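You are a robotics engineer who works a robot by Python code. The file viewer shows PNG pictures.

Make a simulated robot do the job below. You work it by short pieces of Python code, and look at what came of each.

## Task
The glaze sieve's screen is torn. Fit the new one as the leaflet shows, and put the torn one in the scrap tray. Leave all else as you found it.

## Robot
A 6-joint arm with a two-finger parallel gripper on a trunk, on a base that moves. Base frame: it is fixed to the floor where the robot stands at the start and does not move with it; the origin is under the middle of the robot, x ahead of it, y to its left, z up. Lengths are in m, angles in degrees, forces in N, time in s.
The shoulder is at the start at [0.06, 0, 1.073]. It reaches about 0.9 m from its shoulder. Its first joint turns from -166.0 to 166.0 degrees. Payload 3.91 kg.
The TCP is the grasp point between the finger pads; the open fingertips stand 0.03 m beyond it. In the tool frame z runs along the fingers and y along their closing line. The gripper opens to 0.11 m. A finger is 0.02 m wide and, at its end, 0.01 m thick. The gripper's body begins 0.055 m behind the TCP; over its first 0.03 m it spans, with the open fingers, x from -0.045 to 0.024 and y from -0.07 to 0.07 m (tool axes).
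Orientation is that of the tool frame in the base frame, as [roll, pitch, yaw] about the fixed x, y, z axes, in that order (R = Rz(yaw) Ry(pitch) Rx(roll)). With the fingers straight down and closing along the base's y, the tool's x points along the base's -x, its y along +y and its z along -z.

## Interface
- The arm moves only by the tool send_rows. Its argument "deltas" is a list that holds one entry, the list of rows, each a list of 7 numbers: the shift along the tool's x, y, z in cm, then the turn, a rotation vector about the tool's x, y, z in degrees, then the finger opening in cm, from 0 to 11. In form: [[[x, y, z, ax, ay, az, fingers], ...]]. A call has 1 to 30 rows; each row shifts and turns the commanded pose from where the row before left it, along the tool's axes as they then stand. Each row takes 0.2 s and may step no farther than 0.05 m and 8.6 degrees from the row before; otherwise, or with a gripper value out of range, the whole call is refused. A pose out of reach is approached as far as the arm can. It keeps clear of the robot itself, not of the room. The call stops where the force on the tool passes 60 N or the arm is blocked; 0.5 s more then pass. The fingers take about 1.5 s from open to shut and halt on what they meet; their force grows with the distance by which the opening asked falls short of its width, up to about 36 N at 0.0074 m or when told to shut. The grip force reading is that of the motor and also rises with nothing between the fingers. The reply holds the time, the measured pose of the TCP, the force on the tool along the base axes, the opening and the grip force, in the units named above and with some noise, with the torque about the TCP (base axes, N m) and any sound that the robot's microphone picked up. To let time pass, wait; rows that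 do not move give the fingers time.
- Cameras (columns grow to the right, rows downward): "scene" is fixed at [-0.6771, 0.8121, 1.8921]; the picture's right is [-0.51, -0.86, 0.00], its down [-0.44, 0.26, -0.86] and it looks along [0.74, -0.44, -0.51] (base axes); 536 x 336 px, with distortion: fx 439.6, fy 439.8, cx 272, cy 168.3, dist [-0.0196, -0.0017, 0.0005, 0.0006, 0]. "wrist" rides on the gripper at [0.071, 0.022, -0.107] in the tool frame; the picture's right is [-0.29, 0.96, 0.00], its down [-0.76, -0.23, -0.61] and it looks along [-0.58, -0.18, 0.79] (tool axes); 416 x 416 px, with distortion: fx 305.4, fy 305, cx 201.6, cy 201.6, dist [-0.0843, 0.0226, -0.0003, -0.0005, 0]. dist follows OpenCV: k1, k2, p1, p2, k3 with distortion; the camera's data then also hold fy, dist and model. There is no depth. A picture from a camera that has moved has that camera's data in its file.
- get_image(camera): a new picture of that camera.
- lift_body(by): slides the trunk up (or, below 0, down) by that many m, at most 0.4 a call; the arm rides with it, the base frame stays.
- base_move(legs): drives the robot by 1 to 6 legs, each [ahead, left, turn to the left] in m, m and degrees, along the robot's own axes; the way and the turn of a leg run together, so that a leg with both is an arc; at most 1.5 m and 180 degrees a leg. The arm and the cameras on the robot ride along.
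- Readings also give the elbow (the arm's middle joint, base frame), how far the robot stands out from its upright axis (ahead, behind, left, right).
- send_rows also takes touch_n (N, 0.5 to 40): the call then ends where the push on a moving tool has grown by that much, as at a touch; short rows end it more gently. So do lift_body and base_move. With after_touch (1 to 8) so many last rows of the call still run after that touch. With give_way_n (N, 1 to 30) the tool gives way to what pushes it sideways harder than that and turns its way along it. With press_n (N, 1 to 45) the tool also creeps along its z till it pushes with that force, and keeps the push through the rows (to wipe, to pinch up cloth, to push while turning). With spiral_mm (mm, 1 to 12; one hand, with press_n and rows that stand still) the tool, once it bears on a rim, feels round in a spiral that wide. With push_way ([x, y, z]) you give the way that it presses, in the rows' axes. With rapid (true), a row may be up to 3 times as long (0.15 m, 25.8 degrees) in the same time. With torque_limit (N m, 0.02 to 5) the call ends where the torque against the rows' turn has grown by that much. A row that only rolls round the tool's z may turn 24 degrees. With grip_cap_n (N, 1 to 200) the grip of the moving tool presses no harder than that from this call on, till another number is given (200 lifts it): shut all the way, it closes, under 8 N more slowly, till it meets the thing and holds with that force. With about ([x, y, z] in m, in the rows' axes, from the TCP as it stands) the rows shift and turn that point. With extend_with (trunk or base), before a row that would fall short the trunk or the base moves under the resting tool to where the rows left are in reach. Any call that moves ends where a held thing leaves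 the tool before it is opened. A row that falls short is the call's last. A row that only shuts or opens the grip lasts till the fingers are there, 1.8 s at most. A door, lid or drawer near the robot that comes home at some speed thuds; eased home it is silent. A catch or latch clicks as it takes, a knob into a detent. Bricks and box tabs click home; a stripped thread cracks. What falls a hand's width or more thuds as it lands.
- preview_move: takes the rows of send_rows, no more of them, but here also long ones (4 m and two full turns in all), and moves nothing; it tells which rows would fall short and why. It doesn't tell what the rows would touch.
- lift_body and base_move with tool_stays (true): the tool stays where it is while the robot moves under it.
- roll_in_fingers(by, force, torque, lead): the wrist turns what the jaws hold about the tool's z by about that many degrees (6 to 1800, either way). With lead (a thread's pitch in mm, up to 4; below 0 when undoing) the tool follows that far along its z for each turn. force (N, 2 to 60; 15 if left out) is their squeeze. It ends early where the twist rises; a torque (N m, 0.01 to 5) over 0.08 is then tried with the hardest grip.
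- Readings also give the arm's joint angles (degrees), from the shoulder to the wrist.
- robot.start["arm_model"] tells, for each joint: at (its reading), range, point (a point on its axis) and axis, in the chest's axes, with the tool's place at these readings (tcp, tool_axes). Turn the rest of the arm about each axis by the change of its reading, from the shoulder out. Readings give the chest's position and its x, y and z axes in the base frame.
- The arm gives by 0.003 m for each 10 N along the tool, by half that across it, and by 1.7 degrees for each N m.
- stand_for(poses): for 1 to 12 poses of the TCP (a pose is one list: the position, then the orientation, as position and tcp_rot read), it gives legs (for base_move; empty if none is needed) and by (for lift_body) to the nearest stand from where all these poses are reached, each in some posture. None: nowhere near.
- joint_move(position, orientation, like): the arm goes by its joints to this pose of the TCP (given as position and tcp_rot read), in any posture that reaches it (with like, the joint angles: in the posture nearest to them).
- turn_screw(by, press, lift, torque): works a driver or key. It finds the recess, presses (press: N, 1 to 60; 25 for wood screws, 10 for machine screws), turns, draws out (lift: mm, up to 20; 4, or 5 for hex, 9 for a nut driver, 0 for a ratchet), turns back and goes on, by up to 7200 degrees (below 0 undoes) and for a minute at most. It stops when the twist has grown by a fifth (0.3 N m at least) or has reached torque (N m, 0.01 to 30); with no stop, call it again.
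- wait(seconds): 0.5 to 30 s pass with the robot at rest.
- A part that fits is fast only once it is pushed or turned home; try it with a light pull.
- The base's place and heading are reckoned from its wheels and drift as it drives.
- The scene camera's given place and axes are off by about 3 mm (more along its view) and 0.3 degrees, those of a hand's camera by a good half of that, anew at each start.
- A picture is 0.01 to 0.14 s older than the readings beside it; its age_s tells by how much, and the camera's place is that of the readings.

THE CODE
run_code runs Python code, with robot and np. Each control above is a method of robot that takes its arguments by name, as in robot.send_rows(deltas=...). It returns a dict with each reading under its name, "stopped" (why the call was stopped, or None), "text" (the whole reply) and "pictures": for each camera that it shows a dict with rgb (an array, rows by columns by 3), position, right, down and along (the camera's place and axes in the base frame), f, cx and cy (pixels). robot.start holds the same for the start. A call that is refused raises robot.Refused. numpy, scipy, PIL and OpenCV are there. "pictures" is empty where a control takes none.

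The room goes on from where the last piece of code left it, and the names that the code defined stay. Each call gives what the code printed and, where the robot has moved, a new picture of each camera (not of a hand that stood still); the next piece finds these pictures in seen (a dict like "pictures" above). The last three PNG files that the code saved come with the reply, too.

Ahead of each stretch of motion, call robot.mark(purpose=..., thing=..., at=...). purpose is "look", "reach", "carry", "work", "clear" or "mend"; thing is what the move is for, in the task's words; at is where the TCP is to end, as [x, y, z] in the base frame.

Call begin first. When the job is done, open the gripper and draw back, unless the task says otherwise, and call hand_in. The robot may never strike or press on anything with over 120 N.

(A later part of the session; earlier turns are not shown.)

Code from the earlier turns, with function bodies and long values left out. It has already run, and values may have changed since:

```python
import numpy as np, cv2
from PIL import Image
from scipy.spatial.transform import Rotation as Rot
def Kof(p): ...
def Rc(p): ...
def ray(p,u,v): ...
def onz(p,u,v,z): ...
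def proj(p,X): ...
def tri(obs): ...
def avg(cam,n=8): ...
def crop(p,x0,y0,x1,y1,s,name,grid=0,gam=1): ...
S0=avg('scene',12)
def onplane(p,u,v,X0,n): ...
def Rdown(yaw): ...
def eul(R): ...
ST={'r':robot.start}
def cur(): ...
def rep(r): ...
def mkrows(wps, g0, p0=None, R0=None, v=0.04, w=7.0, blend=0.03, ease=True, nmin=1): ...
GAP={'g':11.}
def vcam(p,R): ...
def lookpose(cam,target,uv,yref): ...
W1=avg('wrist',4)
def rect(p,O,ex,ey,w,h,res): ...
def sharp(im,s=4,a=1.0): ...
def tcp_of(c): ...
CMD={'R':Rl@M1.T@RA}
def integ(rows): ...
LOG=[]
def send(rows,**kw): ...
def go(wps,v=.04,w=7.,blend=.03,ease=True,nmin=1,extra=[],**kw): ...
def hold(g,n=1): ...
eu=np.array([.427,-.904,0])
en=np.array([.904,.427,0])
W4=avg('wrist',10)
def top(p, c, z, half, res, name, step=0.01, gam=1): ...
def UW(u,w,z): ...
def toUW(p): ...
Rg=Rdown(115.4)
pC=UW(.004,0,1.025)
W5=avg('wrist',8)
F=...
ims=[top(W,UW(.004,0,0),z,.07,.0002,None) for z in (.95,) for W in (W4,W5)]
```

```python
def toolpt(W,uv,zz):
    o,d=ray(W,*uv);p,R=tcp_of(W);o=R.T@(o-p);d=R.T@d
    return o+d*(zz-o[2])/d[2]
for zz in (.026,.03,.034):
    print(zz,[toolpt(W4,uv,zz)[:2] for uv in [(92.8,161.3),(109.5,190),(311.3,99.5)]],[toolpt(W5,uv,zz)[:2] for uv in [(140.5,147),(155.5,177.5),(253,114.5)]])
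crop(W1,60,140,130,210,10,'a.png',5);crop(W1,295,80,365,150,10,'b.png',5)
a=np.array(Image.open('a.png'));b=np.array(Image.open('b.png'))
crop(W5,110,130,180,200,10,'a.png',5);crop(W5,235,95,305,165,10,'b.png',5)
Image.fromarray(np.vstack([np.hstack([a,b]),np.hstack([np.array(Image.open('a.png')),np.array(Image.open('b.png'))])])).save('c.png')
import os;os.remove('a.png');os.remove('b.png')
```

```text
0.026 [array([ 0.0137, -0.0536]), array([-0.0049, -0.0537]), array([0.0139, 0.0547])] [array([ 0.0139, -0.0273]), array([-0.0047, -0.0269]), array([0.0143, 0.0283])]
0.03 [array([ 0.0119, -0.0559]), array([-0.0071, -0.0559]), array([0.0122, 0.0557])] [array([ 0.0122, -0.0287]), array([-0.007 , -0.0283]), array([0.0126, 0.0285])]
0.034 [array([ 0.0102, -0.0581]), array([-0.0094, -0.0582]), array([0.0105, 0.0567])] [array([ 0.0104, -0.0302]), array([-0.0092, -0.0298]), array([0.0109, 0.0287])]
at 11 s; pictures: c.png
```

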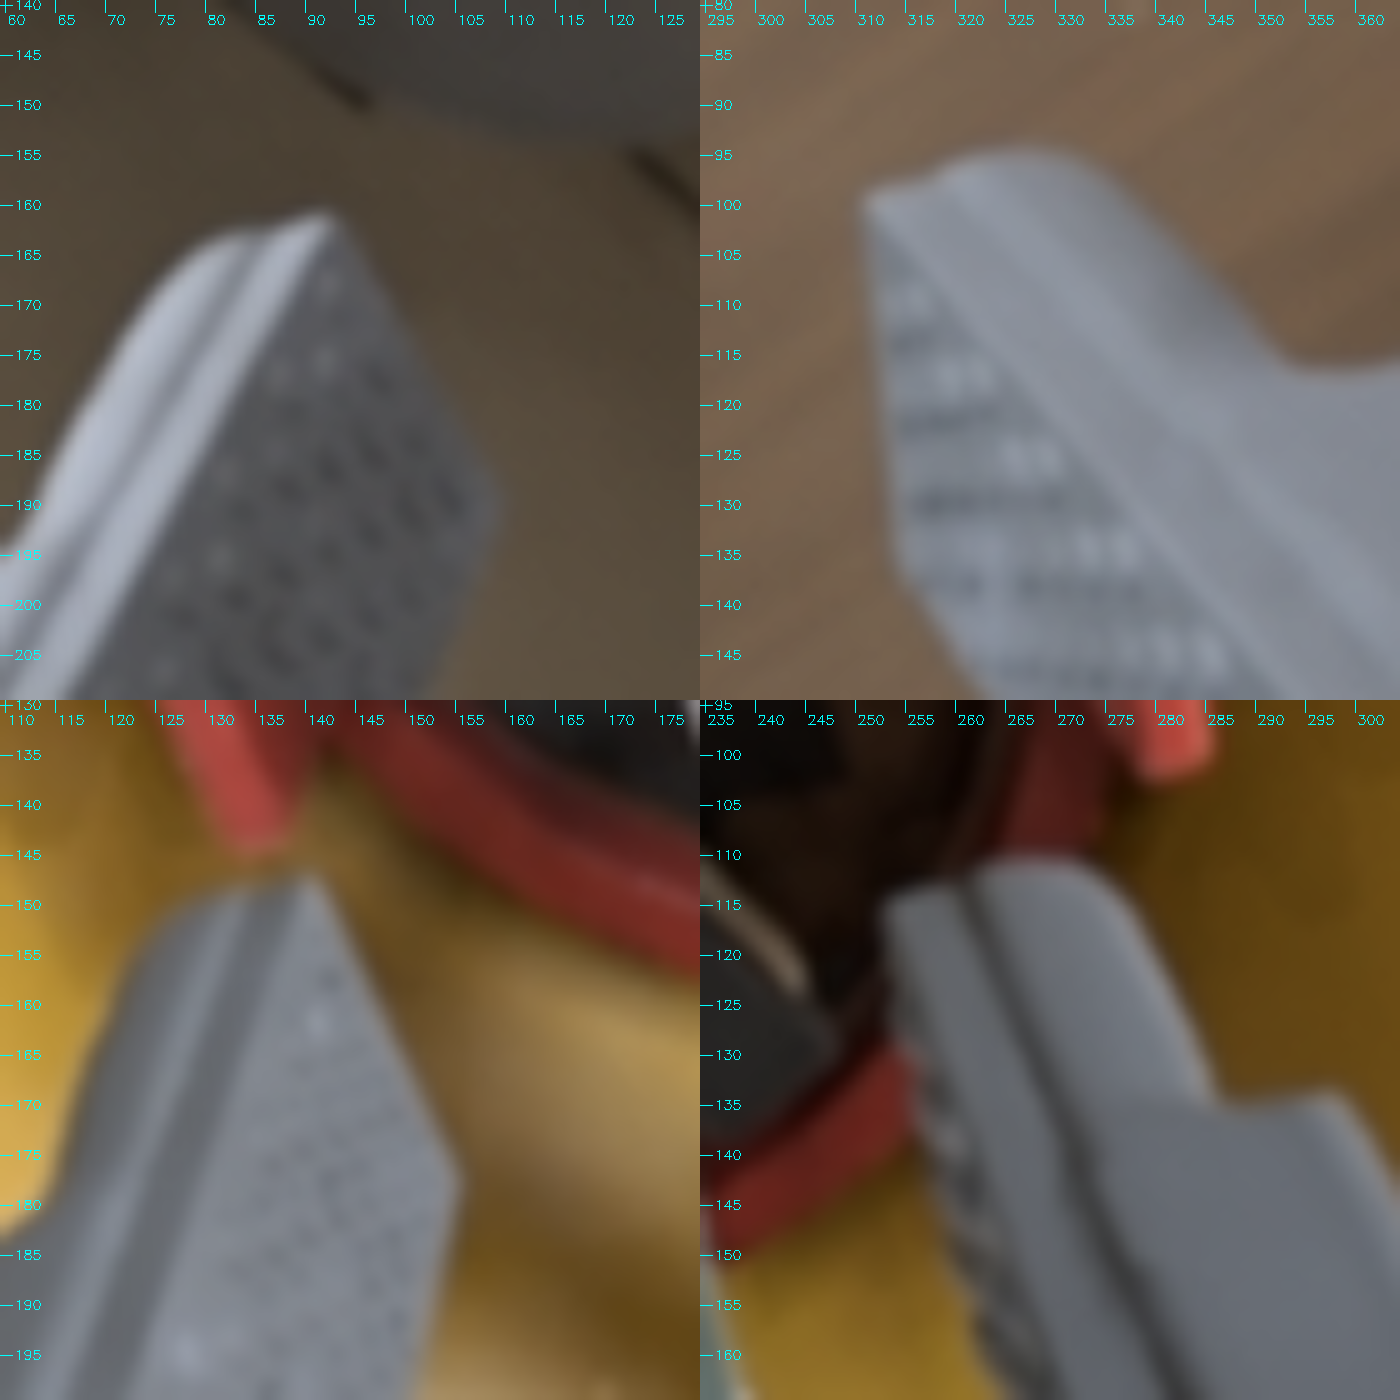

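```python
pCr=UW(.0035,-.0004,.9865)
robot.mark(purpose='reach',thing='crank',at=pCr.tolist())
go([(pCr,Rg,3.8)],v=.015,extra=hold(3.8,1))
r=send(hold(0,1),grip_cap_n=25)
W6=avg('wrist',6)
print(toUW(tcp_of(W6)[0]))
crop(W6,80,0,360,260,4,'a.png',10)
```

```text
t 12.9 pos [0.6484, 0.128, 0.9877] rot [-180.0, 0.0, -64.9] F [0.6, 0.2, 0.4] M [0.03, 0.0, 0.02] gap 0.0382 grip 0.0 stopped None
    joint angles: [-17.1, 31.3, 0.0, 91.4, 0.1, 57.3, -98.0]
    joints allow a turn about the tool's z of: [270.0, -70.0]
    meas-cmd mm [ 0.2682 -0.6658  1.1999] deg [-0.   0.  -0.3] chest [0.1763, 0.0009, 1.0737]
t 14.1 pos [0.6488, 0.128, 0.9872] rot [179.9, -0.2, -64.8] F [2.5, -1.9, -0.1] M [0.0, -0.04, 0.01] gap 0.0278 grip 21.6 stopped None
    mean force: [0.87, -0.64, -0.28]
    joint angles: [-17.2, 31.4, 0.0, 91.4, -0.1, 57.3, -98.0]
    joints allow a turn about the tool's z of: [270.0, -70.0]
    meas-cmd mm [ 0.6682 -0.6658  0.6999] deg [-0.22  0.   -0.2 ] chest [0.1766, 0.0008, 1.0737]
[ 0.0042 -0.0006  0.9865]
at 14 s; pictures: scene, wrist, a.png
```

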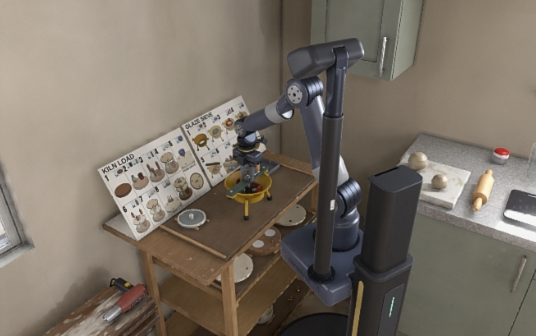

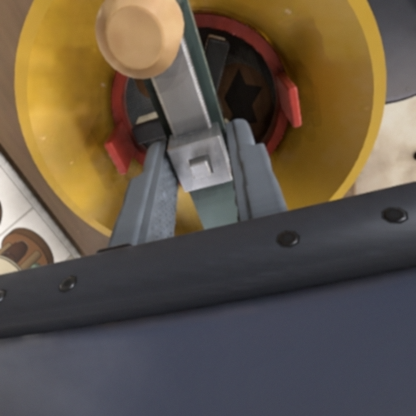

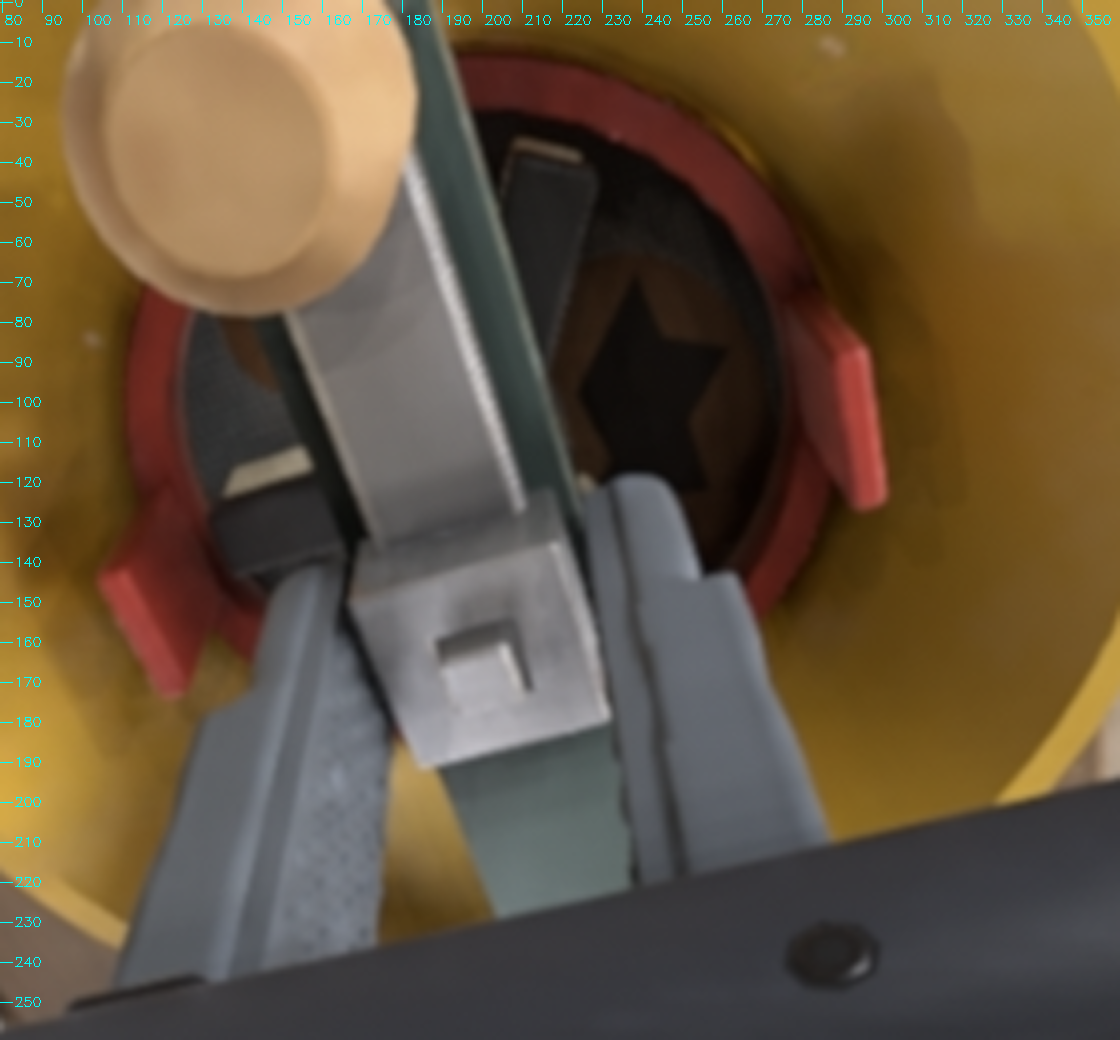

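```python
F6={'hubA':(166.3,150),'hubB':(218.6,134.6),'hubC':(231.7,179),'hubD':(184.7,191.8),'knob':(133.8,37.5),'tabBack1':(108.5,142.5),'tabBack2':(122.7,173),'tabFront1':(292.3,87),'tabFront2':(297.2,125.5),'tear1':(261,86.5),'tear2':(238.7,68)}
for k,c in F6.items():
    X,res=tri([(W4,*F[k][0]),(W5,*F[k][1]),(W6,*c)]); print(k,toUW(X),res)
for z in (.966,.969,.972,.975):
    print(z,[np.round(toUW(onz(W6,*F6[k],z))[:2]*1000,1).tolist() for k in ('hubA','hubB','hubC','hubD')])
for z in (.95,.955,.96):
    print('bar',z,[np.round(toUW(onz(W,*uv,z))[:2]*1000,1).tolist() for W,uv in [(W6,(189,192)),(W6,(203.5,228.5)),(W6,(198,25)),(W6,(216,95)),(W5,(190,154.5)),(W5,(217,226)),(W5,(252.5,217.5)),(W5,(199,18))]])
ims=[top(W,UW(.004,0,0),.957,.05,.0002,None,step=.005) for W in (W4,W5,W6)]
Image.fromarray(np.hstack(ims)).save('a.png')
crop(W6,140,105,260,225,10,'b.png',10,gam=.7)
```

```text
hubA [0.0189 0.0115 0.9727] [0.0007, 0.0004, 0.0005]
hubB [ 0.0198 -0.0128  0.9742] [0.0005, 0.0002, 0.0005]
hubC [-0.0046 -0.0127  0.9733] [0.0005, 0.0003, 0.0003]
hubD [-0.0057  0.0113  0.9724] [0.0003, 0.0003, 0.0001]
knob [ 0.0672 -0.0002  1.0017] [0.0003, 0.0001, 0.0002]
tabBack1 [0.0169 0.0508 0.9381] [0.0005, 0.0002, 0.0003]
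tabBack2 [-0.003   0.0508  0.9406] [0.0002, 0.0002, 0.0]
tabFront1 [ 0.0172 -0.0528  0.9342] [0.0015, 0.0006, 0.001]
tabFront2 [-0.0029 -0.0518  0.9406] [0.0005, 0.0005, 0.0]
tear1 [ 0.0058 -0.0417  0.8893] [0.0005, 0.0003, 0.0002]
tear2 [ 0.0228 -0.0301  0.8958] [0.0001, 0.0002, 0.0003]
0.966 [[15.4, 13.7], [15.8, -11.8], [-9.3, -11.8], [-9.9, 13.2]]
0.969 [[16.8, 12.8], [17.2, -12.0], [-7.3, -12.0], [-7.9, 12.4]]
0.972 [[18.2, 12.0], [18.6, -12.2], [-5.4, -12.2], [-5.9, 11.6]]
0.975 [[19.6, 11.2], [19.9, -12.5], [-3.4, -12.5], [-3.9, 10.7]]
bar 0.95 [[-21.4, 15.2], [-51.1, 15.4], [59.3, -15.5], [28.4, -14.7], [-17.7, 14.9], [-85.4, 14.5], [-85.1, -14.5], [58.4, -15.2]]
bar 0.955 [[-18.0, 13.9], [-46.8, 14.1], [59.9, -15.7], [30.0, -14.9], [-15.2, 13.9], [-81.0, 13.6], [-80.7, -14.7], [58.9, -15.4]]
bar 0.96 [[-14.7, 12.7], [-42.4, 12.8], [60.4, -15.9], [31.6, -15.2], [-12.7, 12.9], [-76.7, 12.6], [-76.3, -14.9], [59.3, -15.5]]
at 14 s; pictures: a.png, b.png
```

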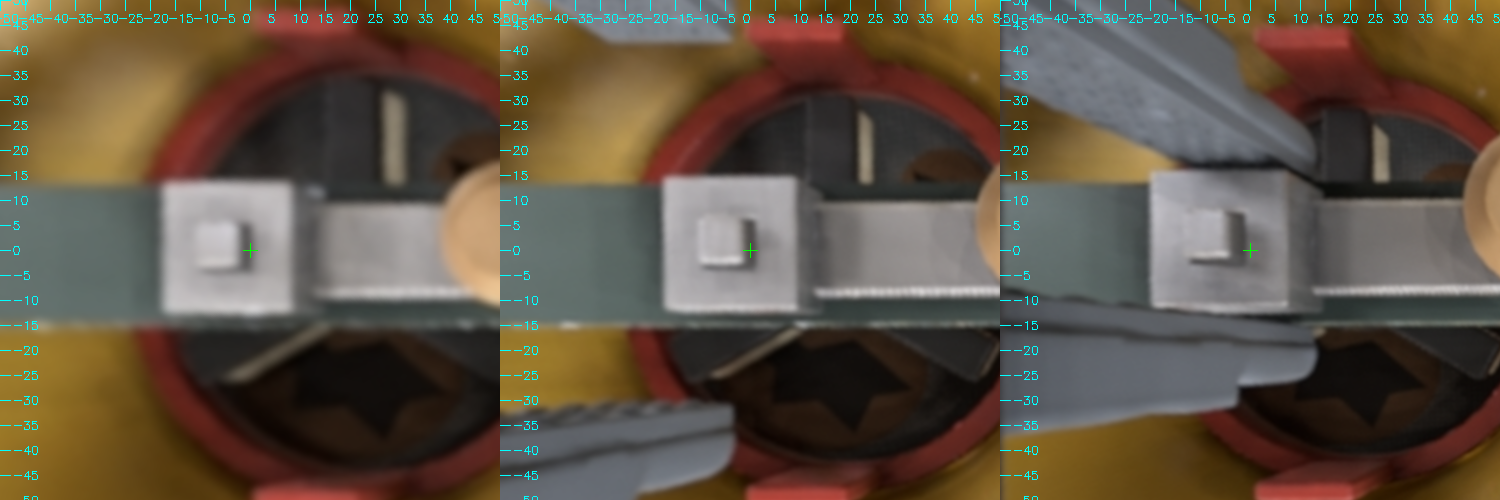

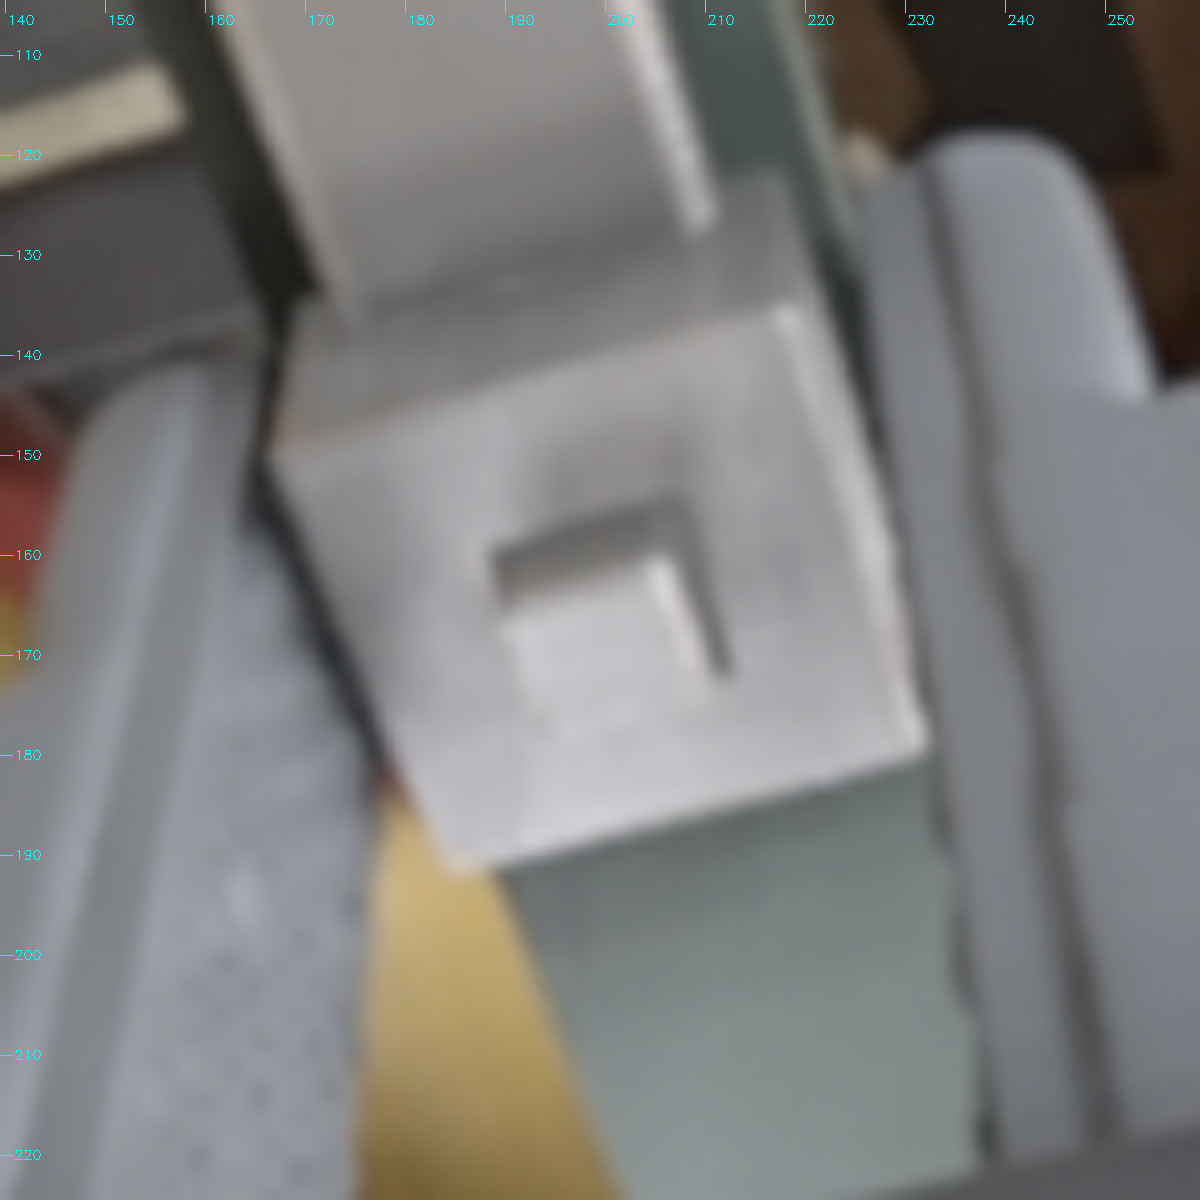

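```python
pCr=UW(.004,-.0005,.9903)
robot.mark(purpose='mend',thing='crank',at=pCr.tolist())
d=CMD['R'].T@(pCr-CMD['p'])*100
r=send(hold(3.3,1)+[[*d,0,0,0,3.3]]+hold(0,1),grip_cap_n=25)
W7=avg('wrist',6)
print(toUW(tcp_of(W7)[0]))
crop(W7,80,0,360,260,4,'a.png',10)
```

```text
t 15.9 pos [0.6476, 0.1276, 0.9904] rot [-179.9, 0.0, -64.8] F [0.4, 1.3, 2.0] M [-0.06, -0.03, 0.0] gap 0.024 grip 21.6 stopped None
    joint angles: [-17.1, 30.9, 0.0, 91.2, 0.1, 57.8, -98.2]
    joints allow a turn about the tool's z of: [270.0, -70.0]
    meas-cmd mm [-0.656  -0.5705  0.1   ] deg [ 0.04 -0.09 -0.2 ] chest [0.1763, 0.001, 1.0737]
[ 0.0042 -0.002   0.9894]
at 16 s; pictures: scene, wrist, a.png
```

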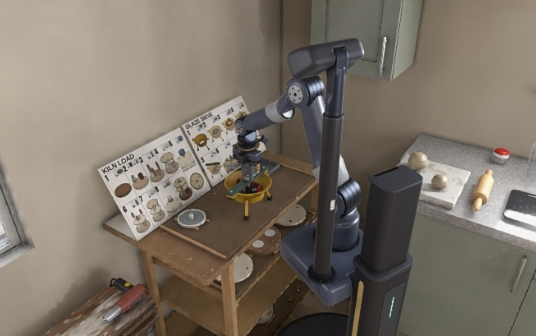

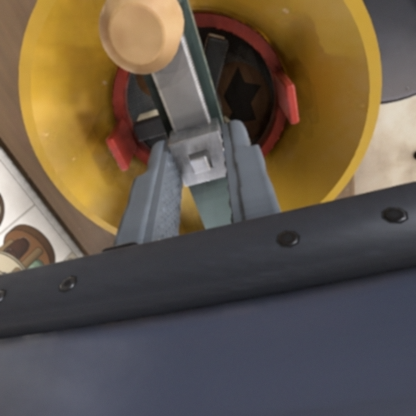

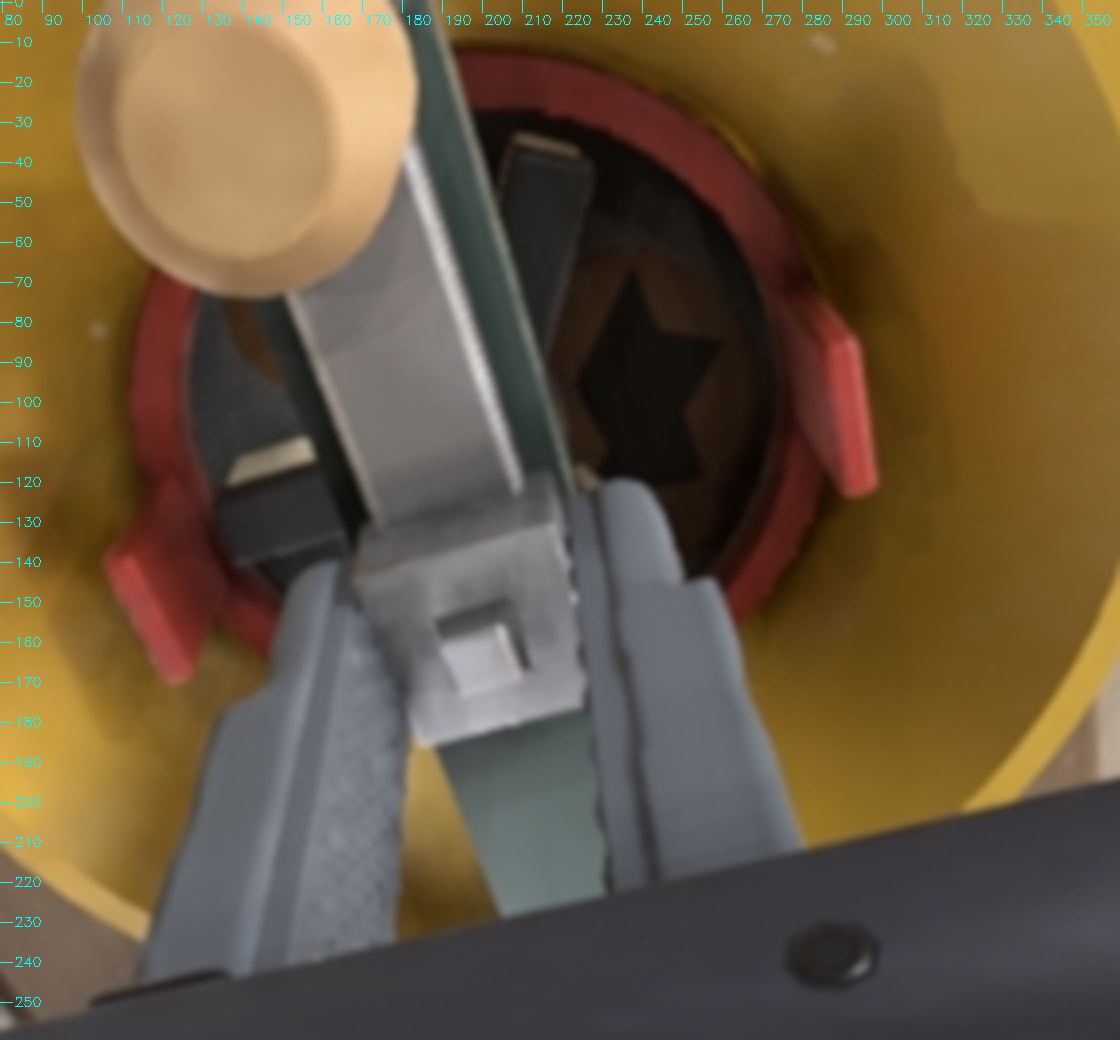

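```python
robot.mark(purpose='carry',thing='crank',at=(pCr+[0,0,.035]).tolist())
go([(pCr+[0,0,.035],Rg,0)],v=.008)
W8=avg('wrist',6)
crop(W8,80,0,360,260,4,'a.png',10)
ims=[top(W,UW(0,0,0),.821,.36,.0006,None,step=.04)[200:850] for W in (S0,W1)]
Image.fromarray(np.vstack(ims)).save('b.png')
```

```text
t 17.4 pos [0.6469, 0.1283, 1.0251] rot [180.0, 0.1, -64.8] F [-0.4, -0.3, -1.3] M [0.01, 0.01, -0.01] gap 0.024 grip 21.9 stopped None
    joint angles: [-17.1, 27.7, 0.0, 89.0, 0.1, 63.2, -98.2]
    joints allow a turn about the tool's z of: [270.0, -70.0]
    meas-cmd mm [-1.356   0.1296 -0.198 ] deg [ 0.09  0.04 -0.2 ] chest [0.1763, 0.0009, 1.0737]
at 17 s; pictures: scene, wrist, a.png, b.png
```

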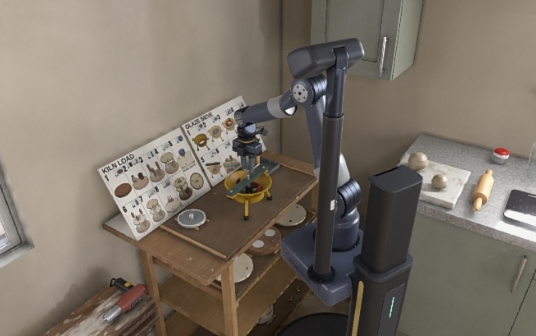

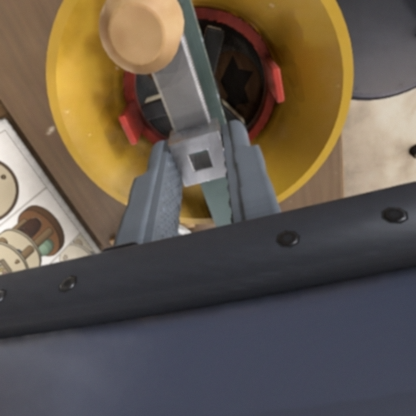

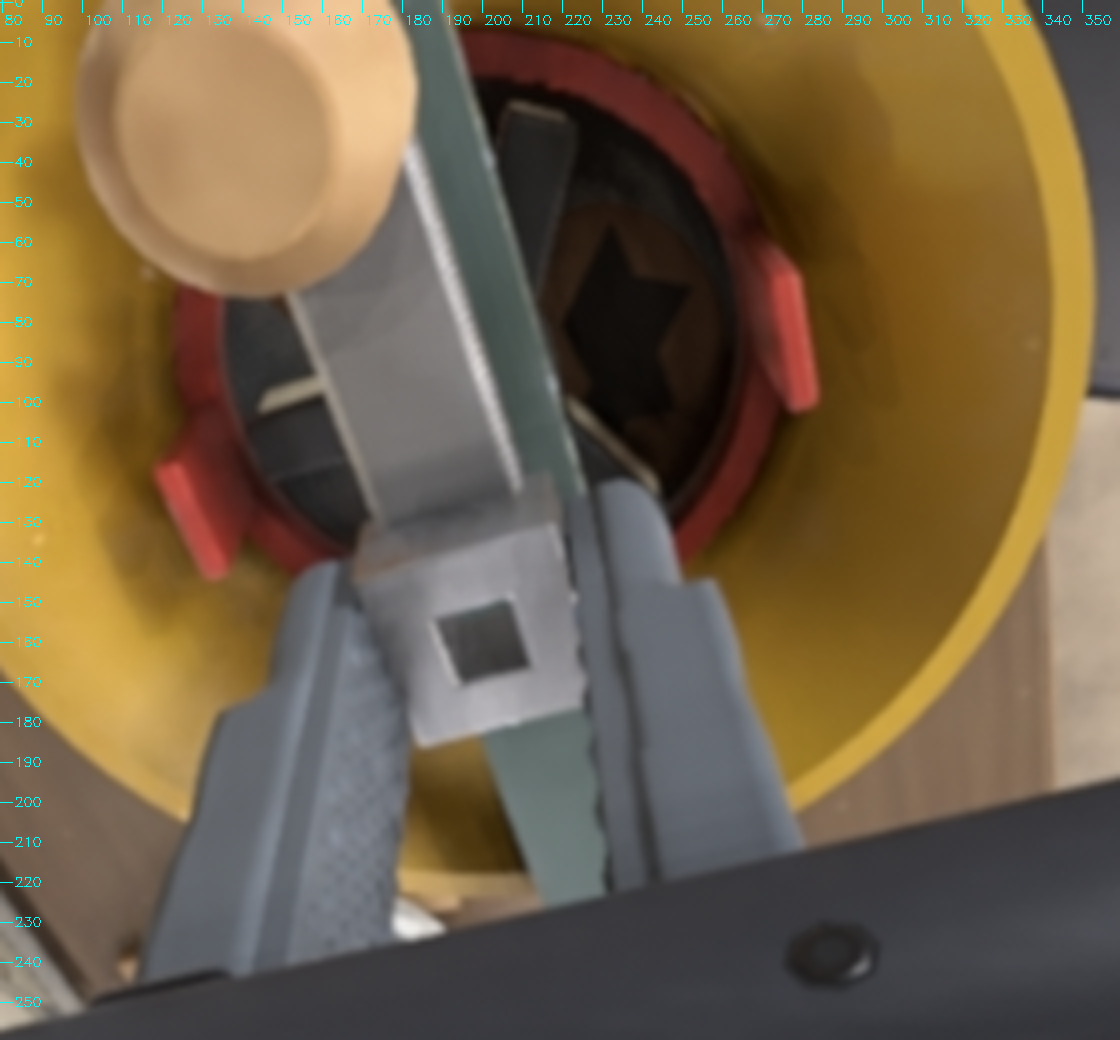

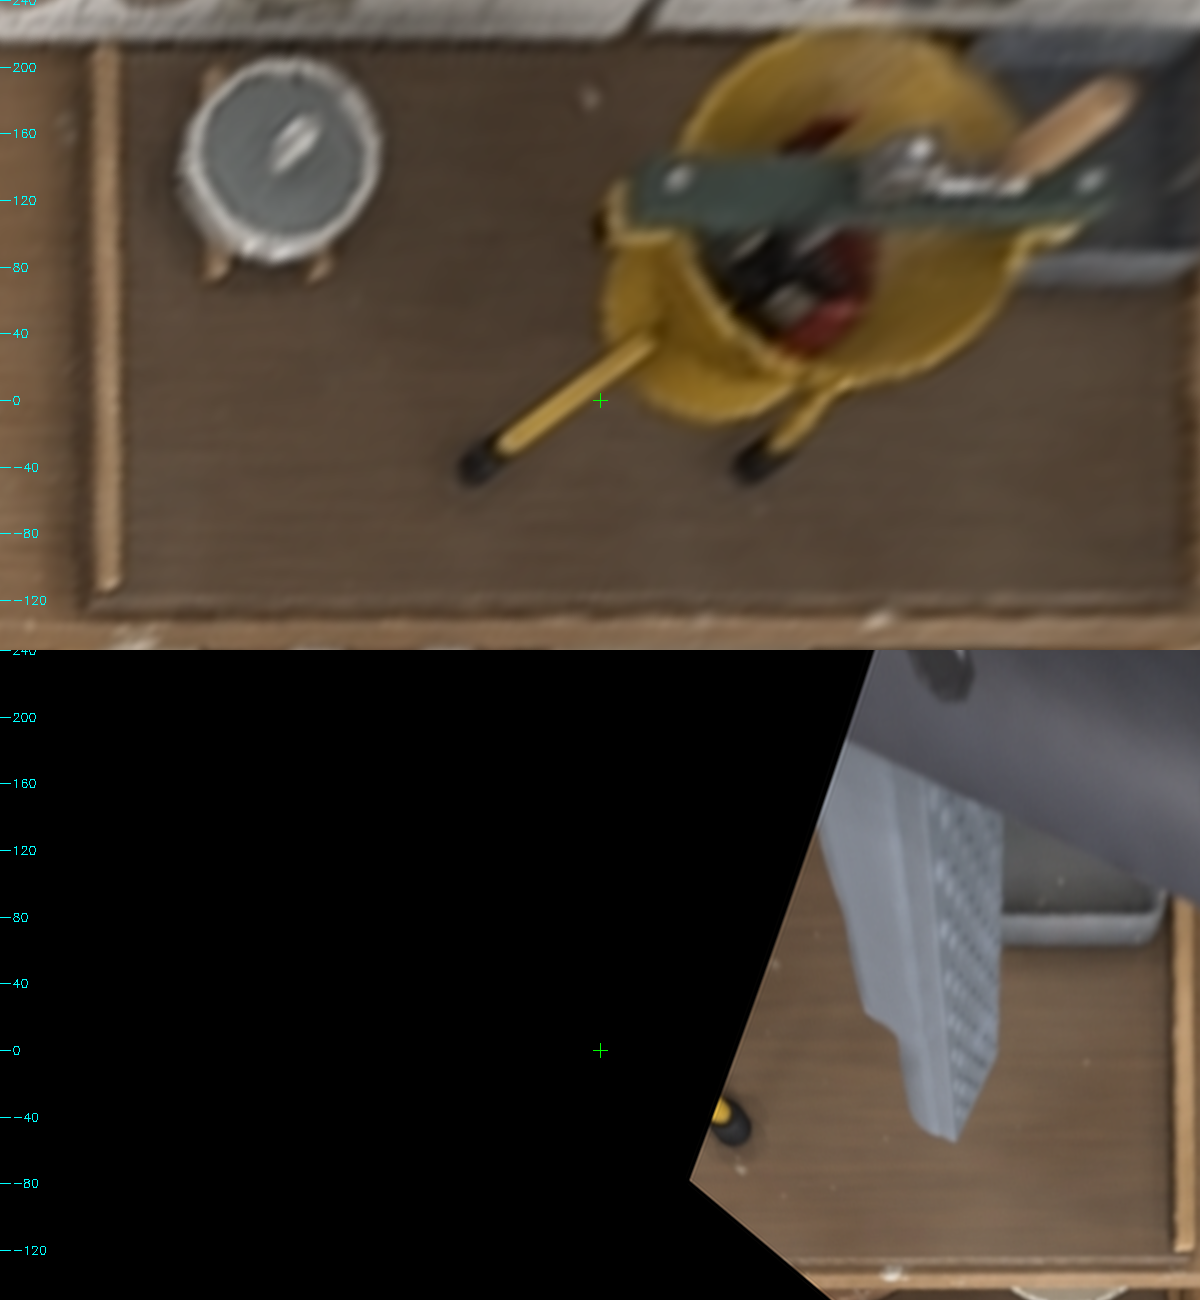

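```python
pS=UW(-.20,-.092,.8533)
wps=[(UW(-.20,-.092,1.02),Rg,0),(pS+[0,0,.010],Rg,0)]
rows=mkrows(wps,0,CMD['p'],CMD['R'],blend=.09)
print(robot.preview_move(deltas=[rows])['text'])
robot.mark(purpose='carry',thing='crank',at=pS.tolist())
go(wps,v=.035,blend=.09)
r=go([(pS+[0,0,-.008],Rg,0)],v=.002,ease=False,touch_n=3)
print(toUW(cur()[0]))
```

```text
every row is in reach
t 20.2 pos [0.4778, 0.2731, 0.8642] rot [180.0, 0.1, -64.8] F [0.5, 0.6, -1.3] M [0.05, 0.06, -0.04] gap 0.0241 grip 21.7 stopped None
    joint angles: [-48.4, 40.0, 0.0, 108.1, 0.2, 31.7, -67.0]
    joints allow a turn about the tool's z of: [240.0, -100.0]
    meas-cmd mm [-0.6342 -0.4171  0.8979] deg [ 0.09  0.04 -0.2 ] chest [0.1768, 0.0024, 1.0717]
t 21.1 pos [0.4776, 0.2733, 0.8641] rot [180.0, 0.0, -64.8] F [-0.3, 0.3, -0.5] M [0.03, 0.03, 0.0] gap 0.024 grip 21.1 stopped stopped in row 2: the force on the tool changed by as much as was asked; the commanded pose now lies on the row's line, as far along as the tool got
    joint angles: [-48.4, 40.1, 0.0, 108.1, 0.1, 31.7, -66.9]
    joints allow a turn about the tool's z of: [240.0, -100.0]
    stopped in row 2: the force on the tool changed by as much as was asked; the commanded pose now lies on the row's line, as far along as the tool got
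    meas-cmd mm [-0.8343 -0.2171 18.7979] deg [-0.   0.  -0.2] chest [0.1768, 0.0024, 1.0716]
[-0.2002 -0.0928  0.8641]
at 21 s; pictures: scene, wrist
```

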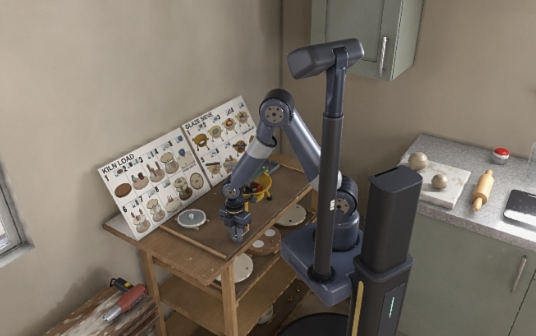

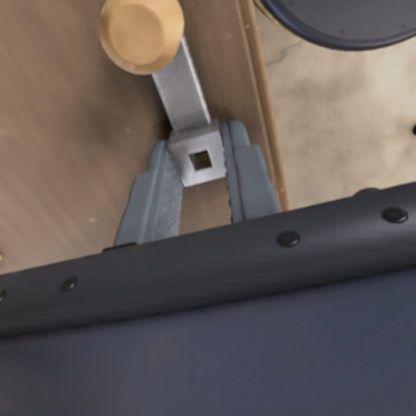

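```python
CMD['p']=np.array([pS[0],pS[1],.8635]);CMD['R']=Rg
W9=avg('wrist',8);S9=avg('scene',8)
crop(W9,60,0,340,260,5,'a.png',10)
crop(S9,205,195,275,265,12,'b.png',10)
for z in (.815,.82,.825,.83):
    print(z,[np.round(toUW(onz(W,*uv,z))[:2]*1000,1).tolist() for W,uv in [(W9,(258,40)),(W9,(280,180)),(W4,(310,20)),(W4,(324.3,195)),(W1,(200,112)),(W1,(330,3))]])
ims=[top(W,UW(-.12,-.08,0),.821,.15,.0005,None,step=.02) for W in (W9,W5,W4)]
Image.fromarray(np.hstack(ims)).save('c.png')
```

```text
0.815 [[-160.9, -132.0], [-242.0, -130.2], [53.7, -133.9], [-215.0, -132.5], [342.1, -141.9], [133.1, -140.0]]
0.82 [[-159.9, -131.5], [-238.4, -129.7], [54.6, -132.6], [-210.8, -131.1], [340.8, -143.3], [134.3, -141.4]]
0.825 [[-158.9, -130.9], [-234.8, -129.1], [55.5, -131.2], [-206.5, -129.7], [339.5, -144.7], [135.5, -142.8]]
0.83 [[-157.9, -130.3], [-231.2, -128.6], [56.5, -129.8], [-202.3, -128.4], [338.3, -146.1], [136.6, -144.2]]
at 21 s; pictures: a.png, b.png, c.png
```

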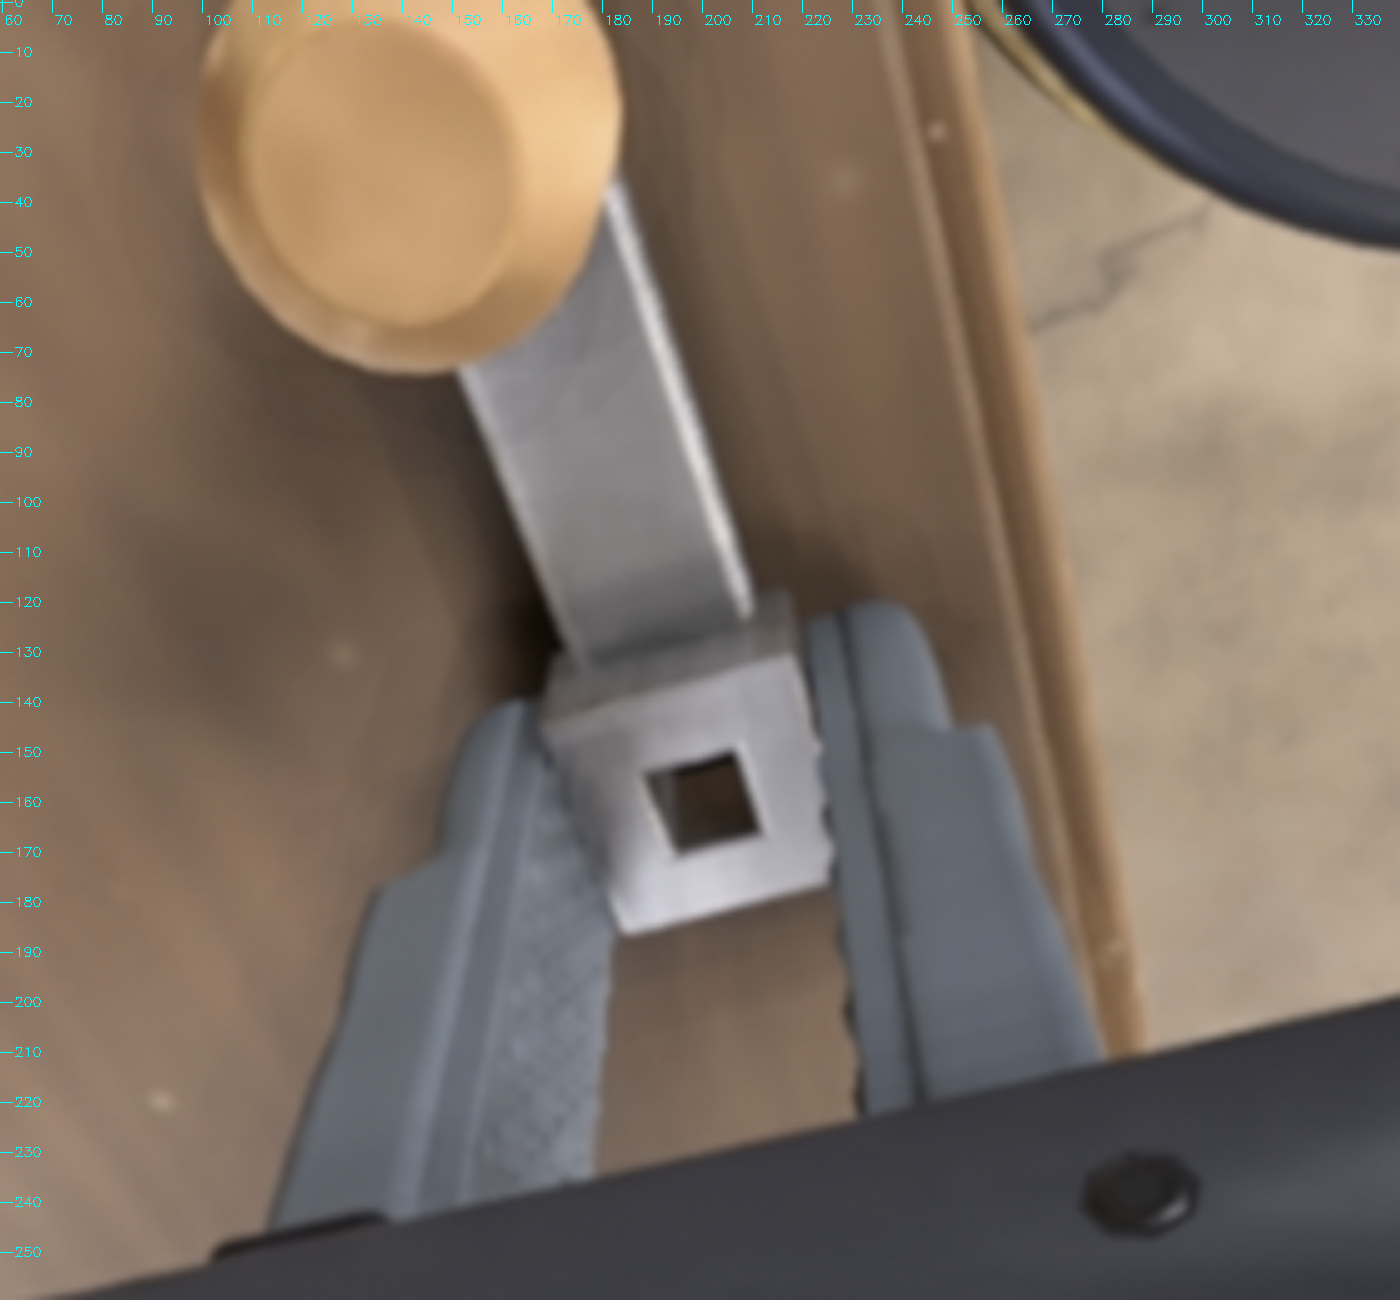

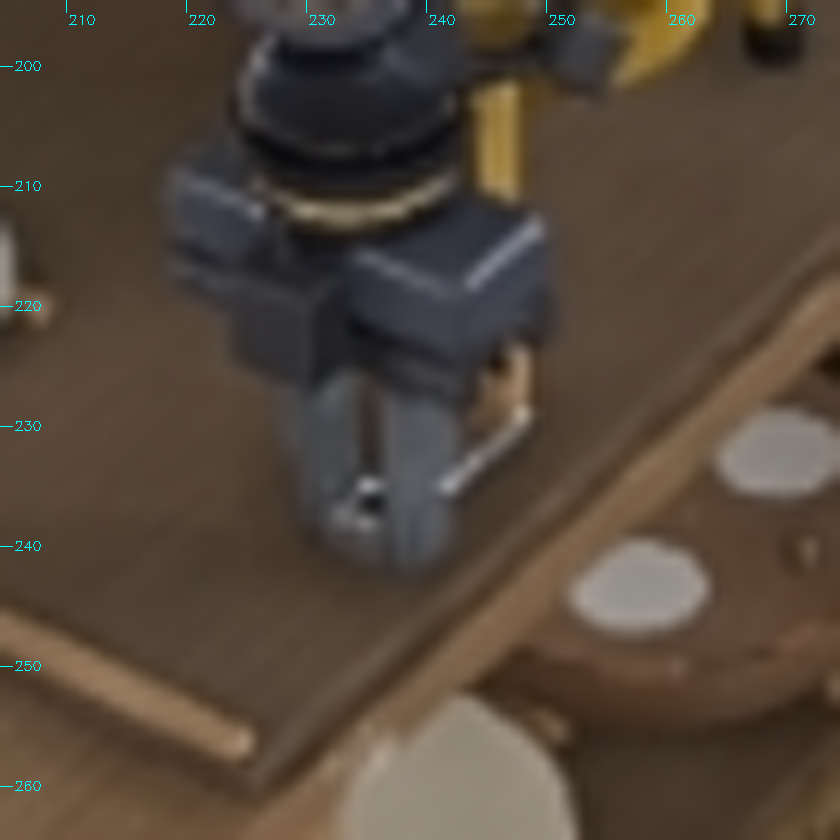

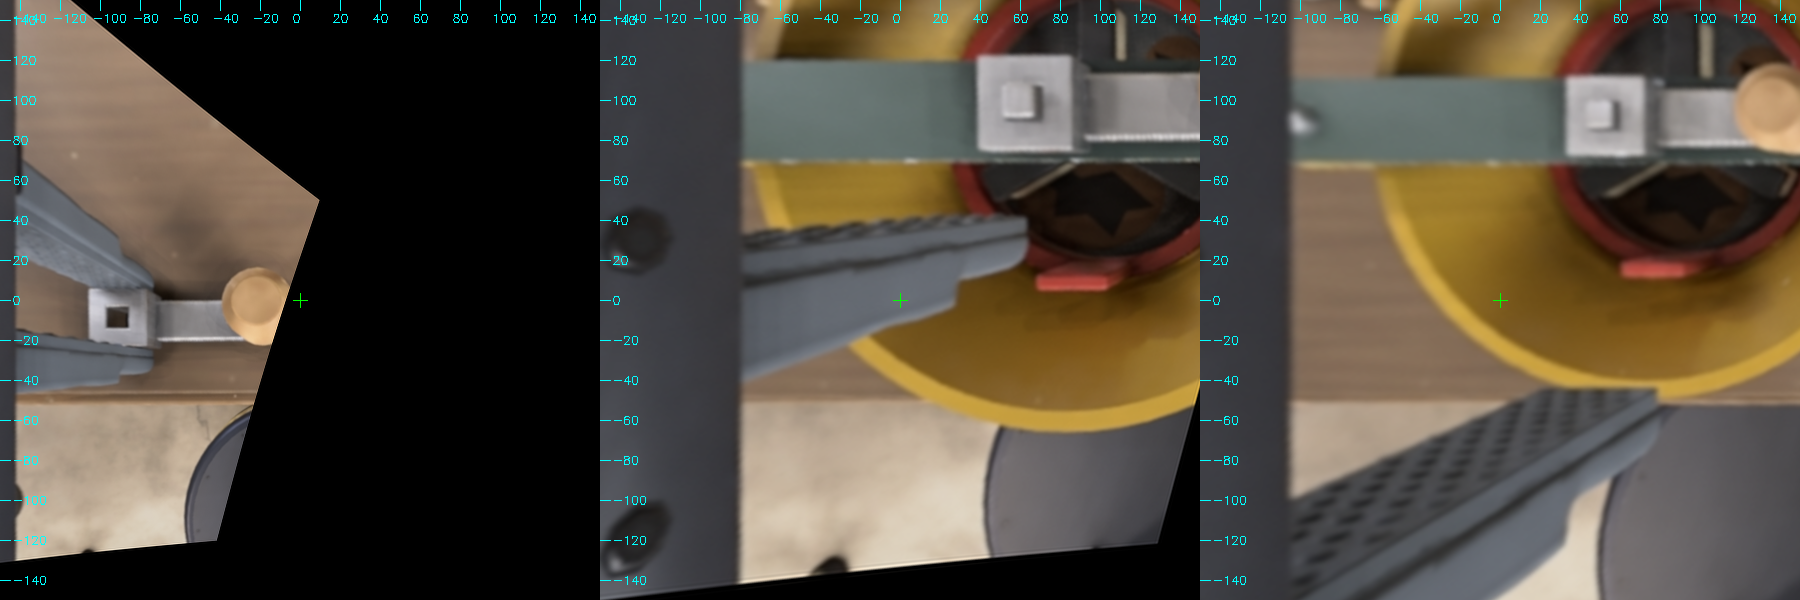

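```python
def send(rows,**kw):
    p0,R0=CMD['p'].copy(),CMD['R'].copy()
    r=rep(robot.send_rows(deltas=[rows],**kw))
    p,R=cur()
    if r['stopped']:
        import re
        m=re.search(r'row (\d+)',r['stopped']); k=int(m.group(1)) if m else len(rows)
        best=None
        for j in range(1,k+1):
            a,Ra=integ(rows[:j-1]);b,Rb=integ(rows[:j]);d=b-a
            t=np.clip((p-a)@d/(d@d),0,1) if d@d>1e-12 else 1
            q=a+t*d
            if best is None or np.linalg.norm(q-p)<=best[0]+1e-9: best=(np.linalg.norm(q-p),q,Rb if t>.5 else Ra)
        CMD['p'],CMD['R']=best[1],best[2]; GAP['g']=rows[k-1][6]
    else:
        CMD['p'],CMD['R']=integ(rows); GAP['g']=rows[-1][6]
    print('    UW',toUW(p),'cmd',toUW(CMD['p']),'diff mm',((toUW(p)-toUW(CMD['p']))*1000).round(1),'deg',np.degrees(Rot.from_matrix(R@CMD['R'].T).as_rotvec()).round(2))
    LOG.append((rows,kw,r['text']))
    return r
def rep(r):
    ST['r']=r
    print('t',r['time_s'],'F',r['contact_force'],'M',r['moment'],'gap',r['finger_gap'],'grip',r['grip_force'],'stopped',r['stopped'])
    known=('time_s','position','tcp_rot','contact_force','moment','finger_gap','grip_force','elbow','trunk travel','robot x','stands out','chest','joint','stopped in')
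    for l in r['text'].split('\n'):
        if not l.startswith(known): print('   ',l)
    return r
r=go([(pS+[0,0,-.004],Rg,0)],v=.0015,ease=False,touch_n=5)
```

```text
t 22.1 F [-0.1, -0.4, 0.3] M [0.05, 0.03, 0.01] gap 0.024 grip 21.3 stopped stopped in row 3: the force on the tool changed by as much as was asked; the commanded pose now lies on the row's line, as far along as the tool got
    UW [-0.1999 -0.0926  0.8641] cmd [-0.2    -0.092   0.8635] diff mm [ 0.1 -0.6  0.6] deg [-0.   0.  -0.2]
at 22 s; pictures: scene, wrist
```

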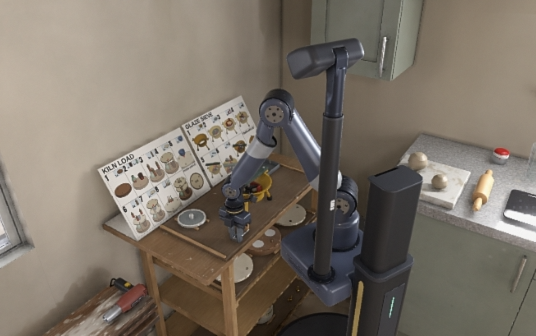

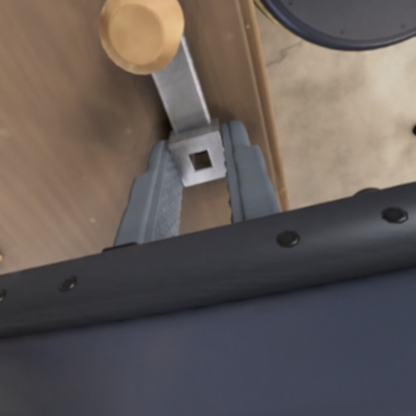

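```python
CMD['p'][2]=.8640; pS=CMD['p'].copy(); ZM=.8318
from scipy.ndimage import map_coordinates,gaussian_filter1d
from scipy.optimize import least_squares
def chan(W,kind):
    im=W['rgb'].astype(float)
    if kind=='yellow': return (im[...,0]+im[...,1]-2*im[...,2])/(im.sum(2)+30)
    if kind=='red': return (2*im[...,0]-im[...,1]*2)/(im.sum(2)+30)
    return im.mean(2)
def edgepts(W,c,z,r0,r1,angs,kind,sign,thr):
    I=chan(W,kind);out=[]
    for a in np.radians(angs):
        rs=np.linspace(r0,r1,81);P=np.array([UW(c[0]+r*np.cos(a),c[1]+r*np.sin(a),z) for r in rs]);uv=proj(W,P)
        if uv.min()<2 or uv.max()>413: continue
        pr=map_coordinates(I,[uv[:,1],uv[:,0]],order=1);g=sign*gaussian_filter1d(pr,3,order=1);k=g.argmax()
        if 4<k<76 and sign*(pr[min(k+10,80)]-pr[max(k-10,0)])>thr: out.append(uv[k])
    return np.array(out)
def fitcirc(sets,x0,fixz=False):
    rays=[ray(W,*uv) for W,P in sets for uv in P];o=np.array([toUW(a) for a,b in rays]);d=np.array([[b@eu,b@en,b[2]] for a,b in rays])
    def f(x):
        z=x0[3] if fixz else x[3]
        q=o+d*((z-o[:,2])/d[:,2])[:,None];return np.hypot(q[:,0]-x[0],q[:,1]-x[1])-x[2]
    s=least_squares(f,x0,loss='soft_l1',f_scale=.0003);return s.x,np.median(abs(f(s.x))),len(o)
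angs=[a for a in range(0,360,3) if 15<a%180<165]
sets=[(W,edgepts(W,(.007,0),.948,.088,.101,angs,'yellow',-1,.15)) for W in (W4,W5,W6,W7,W8)]
print([len(s[1]) for s in sets]);print(fitcirc(sets,[.007,0,.094,.948]))
for s_ in sets: print(fitcirc([s_],[.007,0,.094,.95],True))
angs=list(range(0,360,4))
sets=[(W,edgepts(W,(.007,0),.905,.040,.054,angs,'red',1,.15)) for W in (W4,W5,W6,W7,W8)]
print('ring inner',fitcirc(sets,[.007,0,.048,.905]))
sets=[(W,edgepts(W,(.007,0),.905,.05,.062,angs,'red',-1,.1)) for W in (W4,W5,W6,W7,W8)]
print('ring outer',fitcirc(sets,[.007,0,.055,.905]))
```

```text
[72, 56, 42, 45, 57]
(array([ 0.0061, -0.    ,  0.097 ,  0.9432]), np.float64(0.00039935757140628636), 272)
(array([ 0.0093, -0.0006,  0.0945,  0.95  ]), np.float64(0.00018818726549536813), 72)
(array([ 0.0086, -0.0008,  0.0936,  0.95  ]), np.float64(0.0001812100967366892), 56)
(array([ 0.0092, -0.0006,  0.0928,  0.95  ]), np.float64(0.00023023736083316315), 42)
(array([ 0.0098, -0.002 ,  0.092 ,  0.95  ]), np.float64(0.0002347946826584818), 45)
(array([ 0.0078, -0.0007,  0.094 ,  0.95  ]), np.float64(0.0001413876253417018), 57)
ring inner (array([ 0.0076, -0.0008,  0.0473,  0.909 ]), np.float64(0.0006098993198092317), 285)
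ring outer (array([ 0.0066, -0.0008,  0.0566,  0.9075]), np.float64(0.000624216787336717), 234)
at 22 s; pictures: none, as the robot has not moved
```

```python
WcrankHeld=avg('wrist',4)
robot.mark(purpose='clear',thing='crank',at=(pS+[0,0,.04]).tolist())
send(hold(3.6,1))
WcrankDown=avg('wrist',4)
pBar=UW(.004,-.0005,.9815)
robot.mark(purpose='reach',thing='bar',at=pBar.tolist())
go([(UW(-.20,-.092,1.025),Rg,4.2),(UW(.004,-.0005,1.025),Rg,4.2),(pBar+[0,0,.022],Rg,4.2)],v=.035,blend=.09,extra=hold(4.2,1))
W10=avg('wrist',8)
crop(W10,80,0,360,260,4,'a.png',10)
Image.fromarray(np.hstack([WcrankHeld['rgb'][:260,80:300],WcrankDown['rgb'][:260,80:300]])).resize((1320,780),Image.BICUBIC).save('b.png')
_=top(W10,UW(.004,0,0),.958,.06,.00012,'c.png',step=.005)
```

```text
t 22.7 F [-0.3, -0.5, 0.0] M [0.0, -0.05, -0.02] gap 0.0357 grip 0.0 stopped None
    mean force: [0.58, 0.17, -0.64]
    UW [-0.2002 -0.0927  0.8645] cmd [-0.2   -0.092  0.864] diff mm [-0.2 -0.7  0.5] deg [-0.   0.  -0.2]
t 25.7 F [0.5, -0.4, 0.3] M [-0.02, -0.01, 0.01] gap 0.0417 grip 0.0 stopped None
    UW [ 0.003  -0.0022  1.0034] cmd [ 0.004  -0.0005  1.0035] diff mm [-1.  -1.7 -0.1] deg [ 0.05  0.13 -0.1 ]
at 26 s; pictures: scene, wrist, a.png, b.png, c.png
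```

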